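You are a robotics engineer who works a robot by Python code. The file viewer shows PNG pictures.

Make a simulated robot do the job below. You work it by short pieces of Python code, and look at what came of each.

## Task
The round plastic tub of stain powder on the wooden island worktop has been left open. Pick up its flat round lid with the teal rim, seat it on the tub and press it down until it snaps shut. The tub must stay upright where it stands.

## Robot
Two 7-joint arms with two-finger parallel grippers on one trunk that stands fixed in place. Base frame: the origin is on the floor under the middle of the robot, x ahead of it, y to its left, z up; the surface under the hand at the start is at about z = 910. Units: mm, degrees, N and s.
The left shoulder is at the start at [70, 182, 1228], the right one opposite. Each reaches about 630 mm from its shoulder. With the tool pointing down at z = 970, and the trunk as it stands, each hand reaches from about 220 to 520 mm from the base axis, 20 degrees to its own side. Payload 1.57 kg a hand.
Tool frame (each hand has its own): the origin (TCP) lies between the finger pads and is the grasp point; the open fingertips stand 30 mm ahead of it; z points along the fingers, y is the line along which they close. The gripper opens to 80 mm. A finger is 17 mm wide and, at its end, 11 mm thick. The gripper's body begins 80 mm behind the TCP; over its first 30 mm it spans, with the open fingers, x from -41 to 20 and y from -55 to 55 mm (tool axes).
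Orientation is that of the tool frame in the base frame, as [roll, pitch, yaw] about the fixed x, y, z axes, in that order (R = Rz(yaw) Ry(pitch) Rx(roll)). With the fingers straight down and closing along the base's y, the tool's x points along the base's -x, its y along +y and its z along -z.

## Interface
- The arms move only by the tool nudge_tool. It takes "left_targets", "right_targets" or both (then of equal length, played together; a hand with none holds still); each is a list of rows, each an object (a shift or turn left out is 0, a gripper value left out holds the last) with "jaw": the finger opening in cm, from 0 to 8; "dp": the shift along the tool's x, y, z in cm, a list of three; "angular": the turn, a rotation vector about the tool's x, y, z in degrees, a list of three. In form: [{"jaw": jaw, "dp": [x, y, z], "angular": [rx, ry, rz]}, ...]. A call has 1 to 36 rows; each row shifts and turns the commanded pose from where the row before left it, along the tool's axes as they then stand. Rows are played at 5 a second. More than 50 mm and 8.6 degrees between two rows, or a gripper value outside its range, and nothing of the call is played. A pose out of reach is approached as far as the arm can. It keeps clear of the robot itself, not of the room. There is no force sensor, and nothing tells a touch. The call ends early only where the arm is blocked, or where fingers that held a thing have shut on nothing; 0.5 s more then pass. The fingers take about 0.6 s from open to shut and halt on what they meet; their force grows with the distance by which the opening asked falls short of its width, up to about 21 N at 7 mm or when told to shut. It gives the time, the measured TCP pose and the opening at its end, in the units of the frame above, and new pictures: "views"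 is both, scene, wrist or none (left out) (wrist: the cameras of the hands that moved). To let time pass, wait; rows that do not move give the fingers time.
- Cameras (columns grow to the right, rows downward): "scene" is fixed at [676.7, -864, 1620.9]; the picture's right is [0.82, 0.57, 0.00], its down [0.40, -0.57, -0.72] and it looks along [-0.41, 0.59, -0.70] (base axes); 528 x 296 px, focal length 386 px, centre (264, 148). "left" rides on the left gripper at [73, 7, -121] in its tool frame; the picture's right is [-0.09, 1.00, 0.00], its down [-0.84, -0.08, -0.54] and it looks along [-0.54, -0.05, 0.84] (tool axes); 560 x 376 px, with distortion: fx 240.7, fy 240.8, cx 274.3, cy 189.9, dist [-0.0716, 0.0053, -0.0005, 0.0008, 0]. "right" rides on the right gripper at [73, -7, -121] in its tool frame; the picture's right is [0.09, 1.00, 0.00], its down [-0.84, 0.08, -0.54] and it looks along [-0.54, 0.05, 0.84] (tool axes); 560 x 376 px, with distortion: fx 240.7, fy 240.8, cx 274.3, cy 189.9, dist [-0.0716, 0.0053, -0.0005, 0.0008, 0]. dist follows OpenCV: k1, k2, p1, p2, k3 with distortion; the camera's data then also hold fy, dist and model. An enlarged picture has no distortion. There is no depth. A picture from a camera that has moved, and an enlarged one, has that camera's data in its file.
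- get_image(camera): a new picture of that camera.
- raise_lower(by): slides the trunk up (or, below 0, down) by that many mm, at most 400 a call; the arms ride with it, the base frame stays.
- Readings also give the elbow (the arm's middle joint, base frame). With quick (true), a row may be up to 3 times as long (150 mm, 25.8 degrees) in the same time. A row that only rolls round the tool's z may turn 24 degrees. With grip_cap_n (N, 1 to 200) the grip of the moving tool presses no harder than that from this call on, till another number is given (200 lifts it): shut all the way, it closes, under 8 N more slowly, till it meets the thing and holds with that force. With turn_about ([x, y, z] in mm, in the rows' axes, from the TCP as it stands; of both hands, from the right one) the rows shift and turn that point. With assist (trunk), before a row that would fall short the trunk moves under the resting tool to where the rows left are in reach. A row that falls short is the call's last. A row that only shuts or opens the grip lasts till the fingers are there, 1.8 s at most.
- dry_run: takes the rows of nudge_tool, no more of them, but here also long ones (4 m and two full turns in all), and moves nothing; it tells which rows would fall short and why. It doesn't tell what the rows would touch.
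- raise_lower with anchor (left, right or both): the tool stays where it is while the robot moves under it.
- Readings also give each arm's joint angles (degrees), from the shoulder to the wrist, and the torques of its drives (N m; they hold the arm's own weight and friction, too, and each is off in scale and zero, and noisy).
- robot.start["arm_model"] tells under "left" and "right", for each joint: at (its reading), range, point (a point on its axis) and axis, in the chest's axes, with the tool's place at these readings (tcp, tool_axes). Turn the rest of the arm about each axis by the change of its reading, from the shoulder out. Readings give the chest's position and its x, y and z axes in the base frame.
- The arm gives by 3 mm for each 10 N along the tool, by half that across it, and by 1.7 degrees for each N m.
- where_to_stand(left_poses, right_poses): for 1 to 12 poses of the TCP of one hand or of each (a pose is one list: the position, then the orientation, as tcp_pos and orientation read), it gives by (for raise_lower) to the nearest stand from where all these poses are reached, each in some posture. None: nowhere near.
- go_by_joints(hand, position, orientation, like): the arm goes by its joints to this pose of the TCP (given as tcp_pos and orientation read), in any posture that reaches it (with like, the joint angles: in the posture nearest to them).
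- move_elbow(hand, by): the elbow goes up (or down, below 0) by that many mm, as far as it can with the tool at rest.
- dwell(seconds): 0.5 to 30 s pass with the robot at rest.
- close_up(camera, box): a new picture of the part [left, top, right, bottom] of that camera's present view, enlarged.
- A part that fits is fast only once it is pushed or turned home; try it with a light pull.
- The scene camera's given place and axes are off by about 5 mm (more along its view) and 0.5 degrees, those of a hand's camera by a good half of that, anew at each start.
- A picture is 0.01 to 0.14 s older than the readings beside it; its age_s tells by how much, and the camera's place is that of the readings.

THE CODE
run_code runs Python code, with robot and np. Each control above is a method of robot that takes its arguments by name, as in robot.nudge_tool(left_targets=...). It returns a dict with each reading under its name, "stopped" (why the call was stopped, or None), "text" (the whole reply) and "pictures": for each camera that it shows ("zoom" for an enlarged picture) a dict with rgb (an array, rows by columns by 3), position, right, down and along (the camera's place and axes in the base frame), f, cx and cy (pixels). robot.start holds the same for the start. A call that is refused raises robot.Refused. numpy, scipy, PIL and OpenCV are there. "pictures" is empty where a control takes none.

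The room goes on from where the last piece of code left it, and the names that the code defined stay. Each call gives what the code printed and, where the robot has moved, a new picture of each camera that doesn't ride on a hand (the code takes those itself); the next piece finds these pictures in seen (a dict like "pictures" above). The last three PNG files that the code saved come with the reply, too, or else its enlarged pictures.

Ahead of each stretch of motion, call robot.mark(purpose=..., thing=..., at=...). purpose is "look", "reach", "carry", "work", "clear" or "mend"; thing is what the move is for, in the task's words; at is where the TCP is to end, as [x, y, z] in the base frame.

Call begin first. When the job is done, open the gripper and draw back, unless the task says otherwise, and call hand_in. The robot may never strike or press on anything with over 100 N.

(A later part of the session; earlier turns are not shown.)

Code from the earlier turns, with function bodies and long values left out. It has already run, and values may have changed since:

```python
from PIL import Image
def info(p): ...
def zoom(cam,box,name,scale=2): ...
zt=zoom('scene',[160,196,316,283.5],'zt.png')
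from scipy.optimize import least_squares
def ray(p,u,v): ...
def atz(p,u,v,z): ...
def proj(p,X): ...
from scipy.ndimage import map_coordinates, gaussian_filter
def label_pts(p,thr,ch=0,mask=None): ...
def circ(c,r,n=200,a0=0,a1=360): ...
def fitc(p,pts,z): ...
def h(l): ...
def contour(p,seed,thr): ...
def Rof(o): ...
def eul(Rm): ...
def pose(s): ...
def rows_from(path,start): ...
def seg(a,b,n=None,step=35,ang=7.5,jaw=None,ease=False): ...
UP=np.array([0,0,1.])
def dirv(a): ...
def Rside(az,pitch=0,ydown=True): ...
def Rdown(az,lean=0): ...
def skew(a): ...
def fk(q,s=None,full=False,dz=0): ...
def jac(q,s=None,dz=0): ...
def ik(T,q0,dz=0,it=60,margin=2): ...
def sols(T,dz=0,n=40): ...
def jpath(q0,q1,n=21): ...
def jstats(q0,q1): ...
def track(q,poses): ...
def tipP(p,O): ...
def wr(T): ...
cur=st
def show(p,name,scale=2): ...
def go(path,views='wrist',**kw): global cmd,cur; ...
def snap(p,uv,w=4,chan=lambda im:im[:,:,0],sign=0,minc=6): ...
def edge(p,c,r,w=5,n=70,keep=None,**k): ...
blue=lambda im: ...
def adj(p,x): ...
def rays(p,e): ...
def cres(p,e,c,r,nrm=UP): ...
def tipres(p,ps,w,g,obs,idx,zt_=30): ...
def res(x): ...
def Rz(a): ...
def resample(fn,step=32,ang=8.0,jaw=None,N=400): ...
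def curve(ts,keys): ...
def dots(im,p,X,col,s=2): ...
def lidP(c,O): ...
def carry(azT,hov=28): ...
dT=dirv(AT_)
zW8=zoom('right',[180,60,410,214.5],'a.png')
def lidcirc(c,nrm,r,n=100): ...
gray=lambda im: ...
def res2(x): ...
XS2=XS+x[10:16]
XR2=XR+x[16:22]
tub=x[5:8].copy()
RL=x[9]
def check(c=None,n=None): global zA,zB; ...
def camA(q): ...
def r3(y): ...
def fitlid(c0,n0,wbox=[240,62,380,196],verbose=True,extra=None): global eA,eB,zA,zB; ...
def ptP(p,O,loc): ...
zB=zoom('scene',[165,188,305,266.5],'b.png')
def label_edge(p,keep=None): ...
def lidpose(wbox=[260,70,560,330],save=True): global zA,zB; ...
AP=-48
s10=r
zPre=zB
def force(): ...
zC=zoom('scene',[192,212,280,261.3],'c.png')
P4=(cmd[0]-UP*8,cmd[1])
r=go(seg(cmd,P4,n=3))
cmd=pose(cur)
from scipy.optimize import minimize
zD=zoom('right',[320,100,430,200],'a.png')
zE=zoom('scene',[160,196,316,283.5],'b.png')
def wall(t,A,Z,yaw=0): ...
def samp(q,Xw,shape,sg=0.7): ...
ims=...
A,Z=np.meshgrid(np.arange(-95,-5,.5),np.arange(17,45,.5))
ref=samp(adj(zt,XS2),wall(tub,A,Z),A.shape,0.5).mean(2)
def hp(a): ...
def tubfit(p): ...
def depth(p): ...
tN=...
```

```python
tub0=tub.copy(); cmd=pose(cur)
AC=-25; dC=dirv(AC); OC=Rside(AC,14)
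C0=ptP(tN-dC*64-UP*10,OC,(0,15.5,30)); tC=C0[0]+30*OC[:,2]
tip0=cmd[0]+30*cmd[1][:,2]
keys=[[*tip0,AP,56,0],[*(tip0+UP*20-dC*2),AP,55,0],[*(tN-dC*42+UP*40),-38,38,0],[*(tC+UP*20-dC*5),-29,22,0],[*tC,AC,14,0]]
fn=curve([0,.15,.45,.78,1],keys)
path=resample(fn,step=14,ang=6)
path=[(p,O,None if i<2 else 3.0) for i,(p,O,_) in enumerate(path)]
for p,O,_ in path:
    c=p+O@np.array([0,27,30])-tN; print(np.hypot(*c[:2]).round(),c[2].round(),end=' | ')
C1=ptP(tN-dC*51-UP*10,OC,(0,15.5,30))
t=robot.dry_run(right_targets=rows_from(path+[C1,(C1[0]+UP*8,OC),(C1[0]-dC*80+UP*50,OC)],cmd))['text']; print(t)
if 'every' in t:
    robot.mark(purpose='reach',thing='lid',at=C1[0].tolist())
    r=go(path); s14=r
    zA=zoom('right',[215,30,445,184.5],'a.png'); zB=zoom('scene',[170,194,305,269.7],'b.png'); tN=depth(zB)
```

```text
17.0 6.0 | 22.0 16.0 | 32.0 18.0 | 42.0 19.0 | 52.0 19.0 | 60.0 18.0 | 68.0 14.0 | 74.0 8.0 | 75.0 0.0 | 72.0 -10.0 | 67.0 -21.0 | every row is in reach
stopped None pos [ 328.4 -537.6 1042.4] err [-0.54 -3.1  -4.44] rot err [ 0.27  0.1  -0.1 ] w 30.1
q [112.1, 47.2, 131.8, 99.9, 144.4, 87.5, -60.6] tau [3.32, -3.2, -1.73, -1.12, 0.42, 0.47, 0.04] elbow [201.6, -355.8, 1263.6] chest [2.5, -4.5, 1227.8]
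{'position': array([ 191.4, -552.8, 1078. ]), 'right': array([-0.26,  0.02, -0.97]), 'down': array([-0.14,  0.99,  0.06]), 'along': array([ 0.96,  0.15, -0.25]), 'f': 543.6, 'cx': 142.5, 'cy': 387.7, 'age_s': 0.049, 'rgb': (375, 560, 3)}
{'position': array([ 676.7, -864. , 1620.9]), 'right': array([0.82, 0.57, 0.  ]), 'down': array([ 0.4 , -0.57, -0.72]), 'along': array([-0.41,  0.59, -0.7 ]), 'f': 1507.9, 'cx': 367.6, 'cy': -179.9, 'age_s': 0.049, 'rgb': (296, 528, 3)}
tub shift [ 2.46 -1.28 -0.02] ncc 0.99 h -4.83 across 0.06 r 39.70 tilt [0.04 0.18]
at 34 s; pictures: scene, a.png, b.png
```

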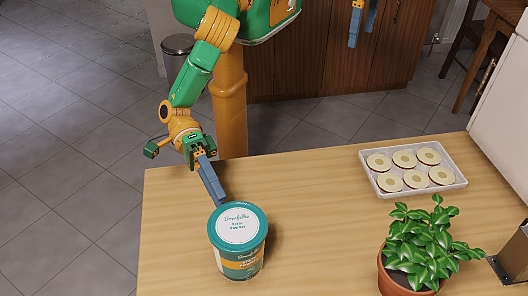

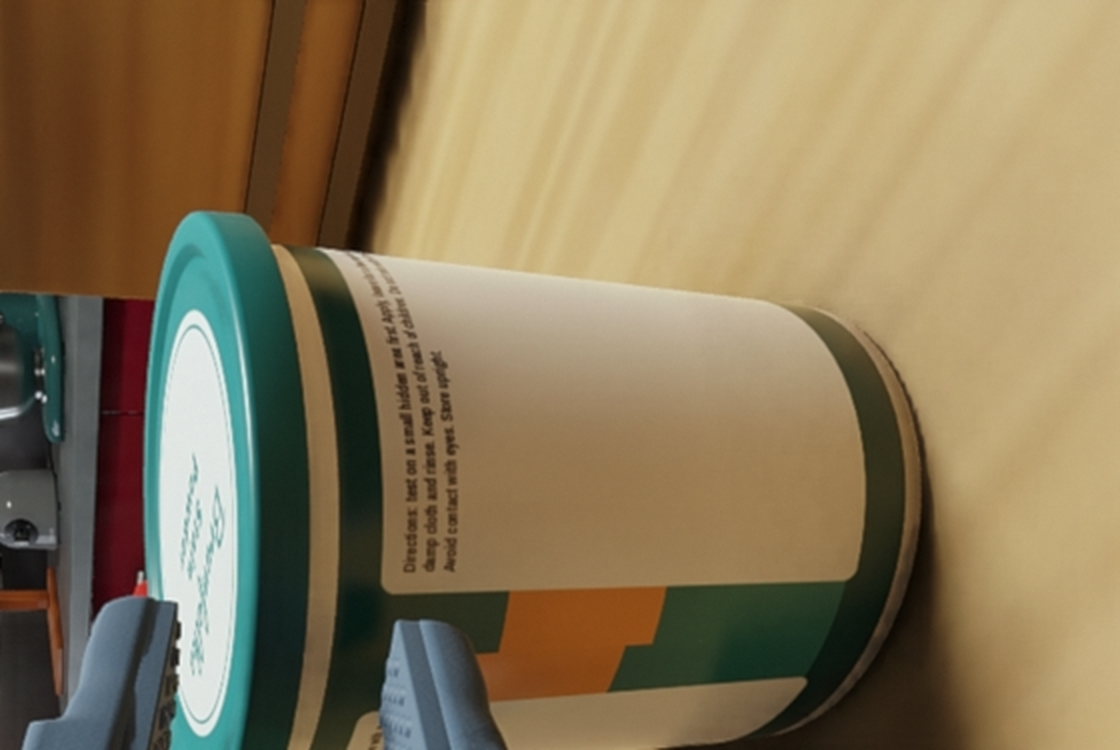

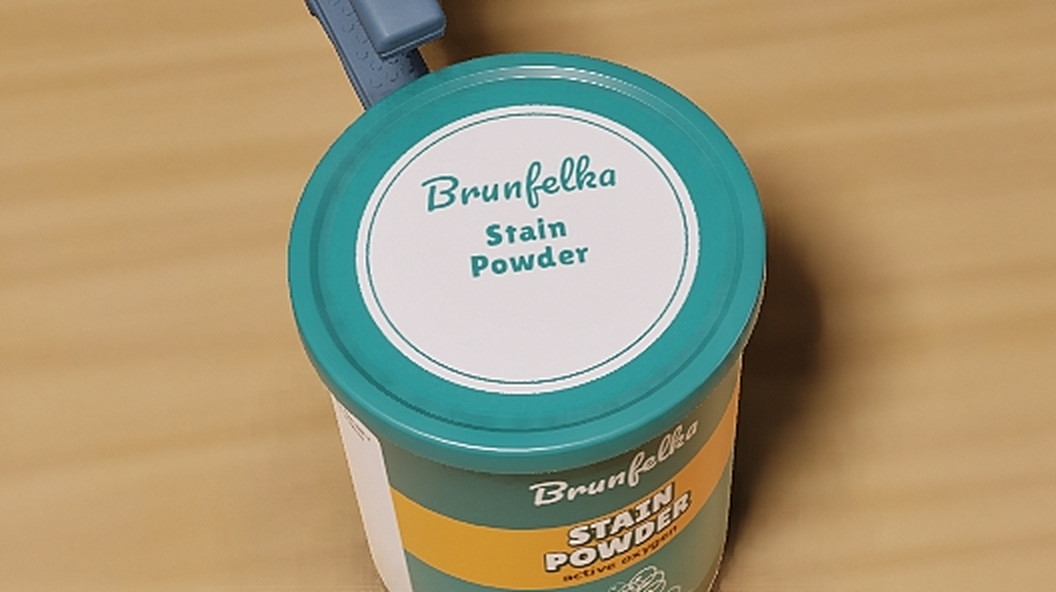

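```python
cmd=pose(cur); O=cmd[1]; loc=(0,15.5,30)
c=cmd[0]+O@np.array(loc)-tN; print(c@dC,c@np.cross(UP,dC),c[2])
C1=ptP(tN-dC*51.3-UP*10,O,loc); C2=ptP(tN-dC*51.0-UP*2.5,O,loc)
robot.mark(purpose='work',thing='lid',at=C2[0].tolist())
r=go(seg(cmd,C1,n=3)+seg(C1,C2,n=3)); s15=r
p,O=pose(cur); c=p+O@np.array(loc)-tN; print(c@dC,c@np.cross(UP,dC),c[2])
zA=zoom('right',[215,60,445,214.5],'a.png'); zA2=zoom('right',[245,135,335,195.4],'c.png'); zB=zoom('scene',[170,194,305,269.7],'b.png'); depth(zB)
```

```text
-63.198192121658536 -3.027986395339397 -14.53036062645458
stopped None pos [ 341.8 -539.5 1052.2] err [ 1.07  0.51 -2.23] rot err [0.21 0.45 0.  ] w 30.3
q [114.5, 44.4, 129.9, 99.9, 144.6, 84.6, -58.3] tau [4.2, -3.84, -2.12, -1.85, 0.86, 0.84, -0.03] elbow [202.2, -348.0, 1273.7] chest [3.0, -3.3, 1226.8]
-50.44700301370596 0.9142232631438058 -4.950123293408751
{'position': array([ 204.7, -555.9, 1088.9]), 'right': array([-0.27,  0.03, -0.96]), 'down': array([-0.14,  0.99,  0.07]), 'along': array([ 0.95,  0.15, -0.26]), 'f': 553.3, 'cx': 141.9, 'cy': 316.6, 'age_s': 0.037, 'rgb': (375, 560, 3)}
{'position': array([ 204.7, -555.9, 1088.9]), 'right': array([-0.27,  0.03, -0.96]), 'down': array([-0.14,  0.99,  0.07]), 'along': array([ 0.95,  0.15, -0.26]), 'f': 1484.9, 'cx': 182.1, 'cy': 341.1, 'age_s': 0.037, 'rgb': (375, 560, 3)}
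{'position': array([ 676.7, -864. , 1620.9]), 'right': array([0.82, 0.57, 0.  ]), 'down': array([ 0.4 , -0.57, -0.72]), 'along': array([-0.41,  0.59, -0.7 ]), 'f': 1507.9, 'cx': 367.6, 'cy': -179.9, 'age_s': 0.103, 'rgb': (296, 528, 3)}
tub shift [ 3.31 -1.84  0.02] ncc 0.98 h -4.79 across 0.13 r 39.71 tilt [ 0.46 -0.06]
at 35 s; pictures: scene, a.png, c.png, b.png
```

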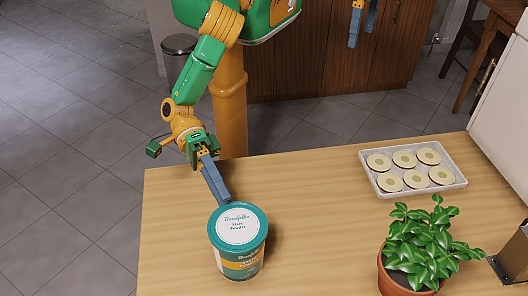

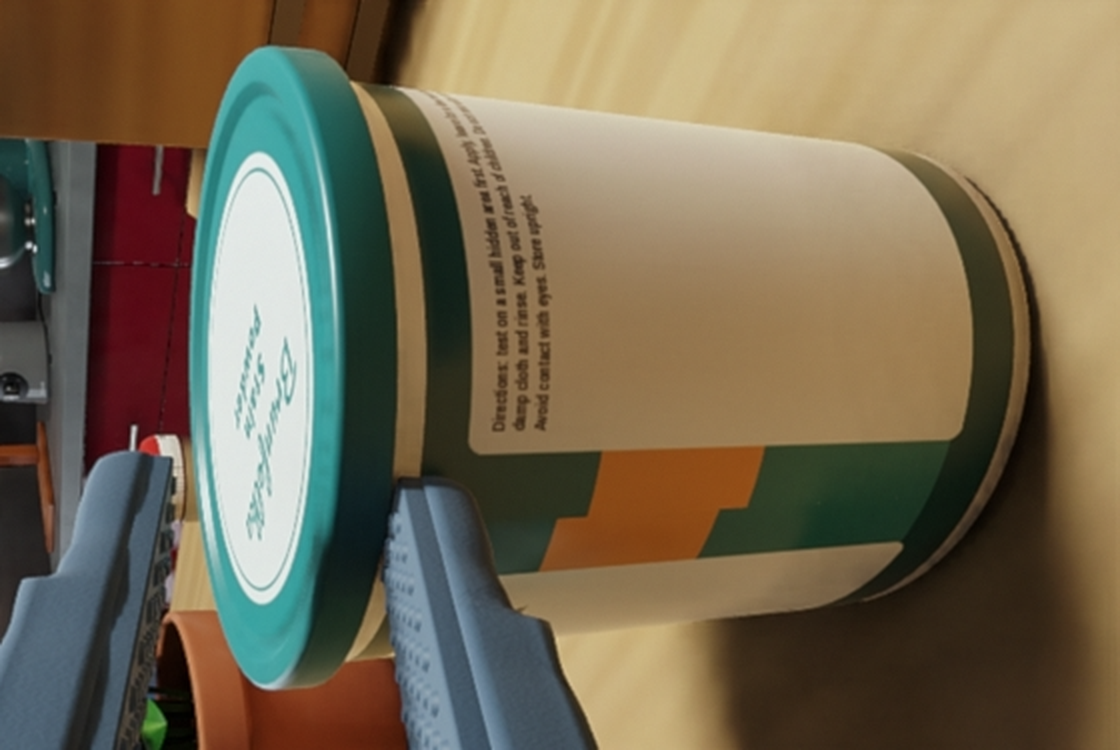

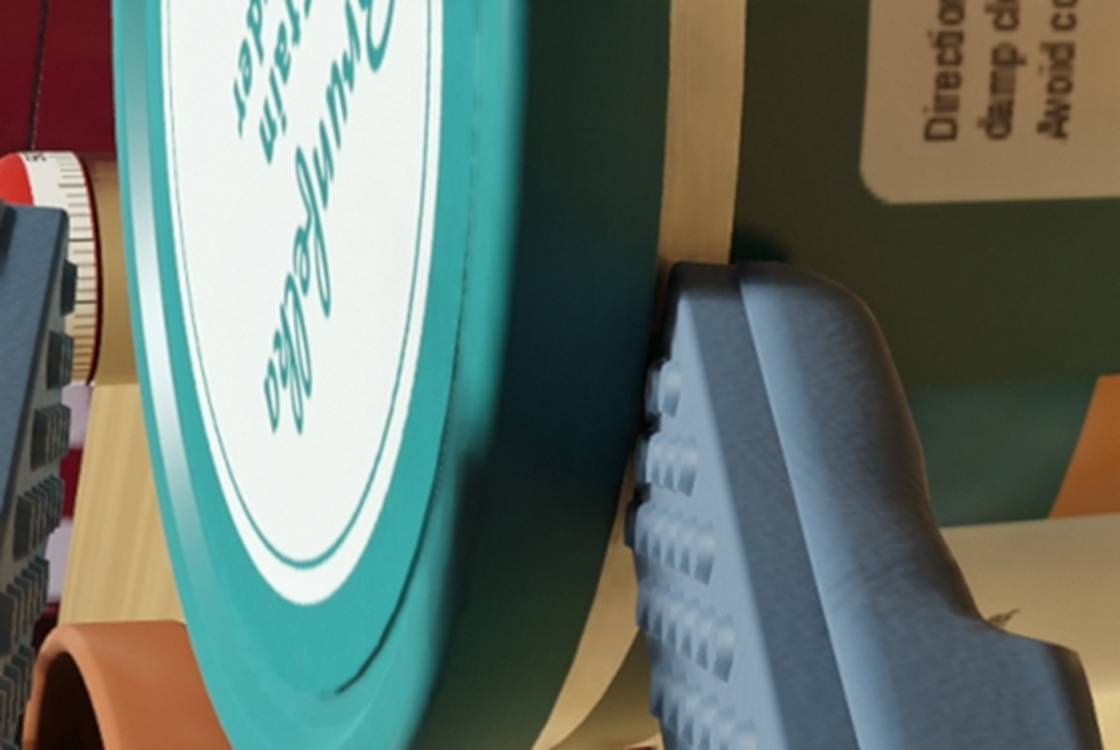

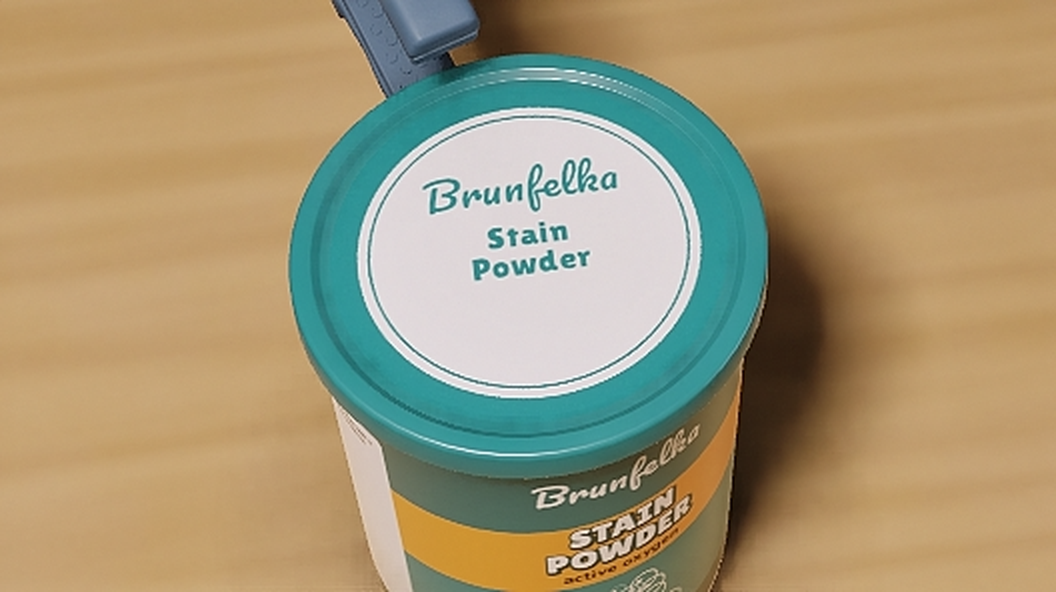

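```python
p,O=cmd
a=(p-UP*2.5-dC*.7,O); b=(p-UP*5-dC*3,O); c=(p-UP*4-dC*14,O)
END=(p-dC*115+UP*55,Rside(AC,20))
path=[a,b,c]+[(q,Oo,None if i<1 else 8.0) for i,(q,Oo,_) in enumerate(seg(c,END,n=5,ease=True))]
t=robot.dry_run(right_targets=rows_from(path,cmd))['text']; print(t)
if 'every' in t:
    robot.mark(purpose='clear',thing='lid',at=END[0].tolist())
    r=go(path); s16=r
    zA=zoom('right',[215,40,405,168],'a.png'); zB=zoom('scene',[160,196,316,283.5],'b.png'); depth(zB)
```

```text
every row is in reach
stopped None pos [ 235.1 -490.1 1109.1] err [-1.41  1.31 -0.33] rot err [0.31 0.19 0.  ] w 80.3
q [135.0, 41.1, 95.9, 127.0, 121.5, 101.6, -62.5] tau [1.81, -4.12, -1.83, -1.09, 0.4, 0.53, 0.03] elbow [178.2, -340.2, 1329.9] chest [2.2, -3.6, 1227.4]
{'position': array([ 101.5, -509. , 1157.6]), 'right': array([-0.35,  0.06, -0.93]), 'down': array([-0.14,  0.98,  0.12]), 'along': array([ 0.93,  0.17, -0.34]), 'f': 666.8, 'cx': 174.7, 'cy': 436.2, 'age_s': 0.027, 'rgb': (375, 560, 3)}
{'position': array([ 676.7, -864. , 1620.9]), 'right': array([0.82, 0.57, 0.  ]), 'down': array([ 0.4 , -0.57, -0.72]), 'along': array([-0.41,  0.59, -0.7 ]), 'f': 1304.5, 'cx': 352.0, 'cy': -162.4, 'age_s': 0.093, 'rgb': (296, 528, 3)}
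tub shift [ 2.58 -1.52  0.05] ncc 0.98 h -4.83 across 0.04 r 39.70 tilt [0.07 0.09]
at 37 s; pictures: scene, a.png, b.png
```

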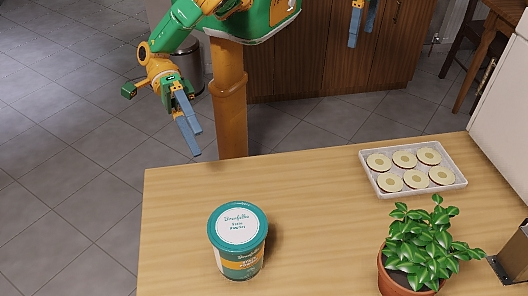

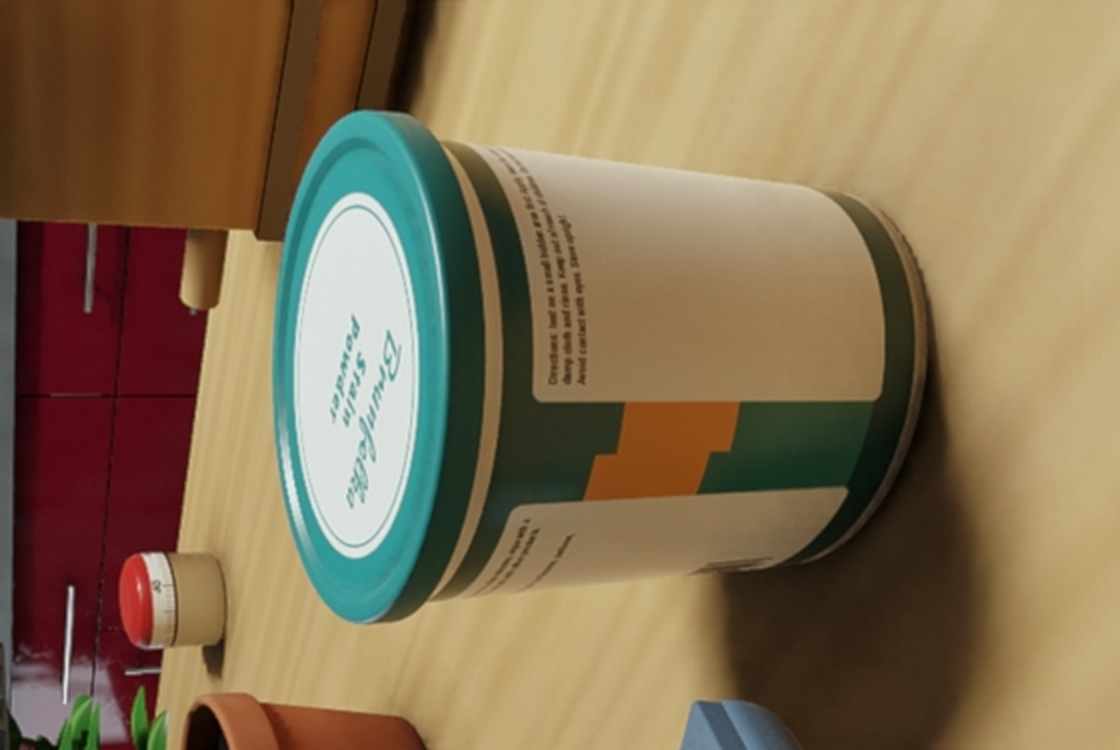

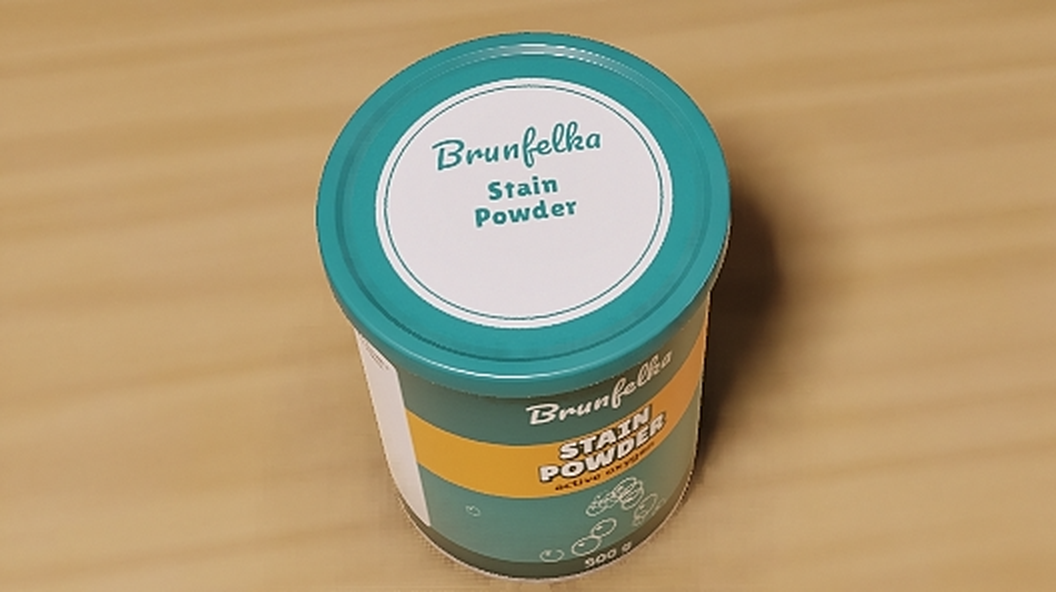

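Request:
hand_in()

```text
Handed in.
```

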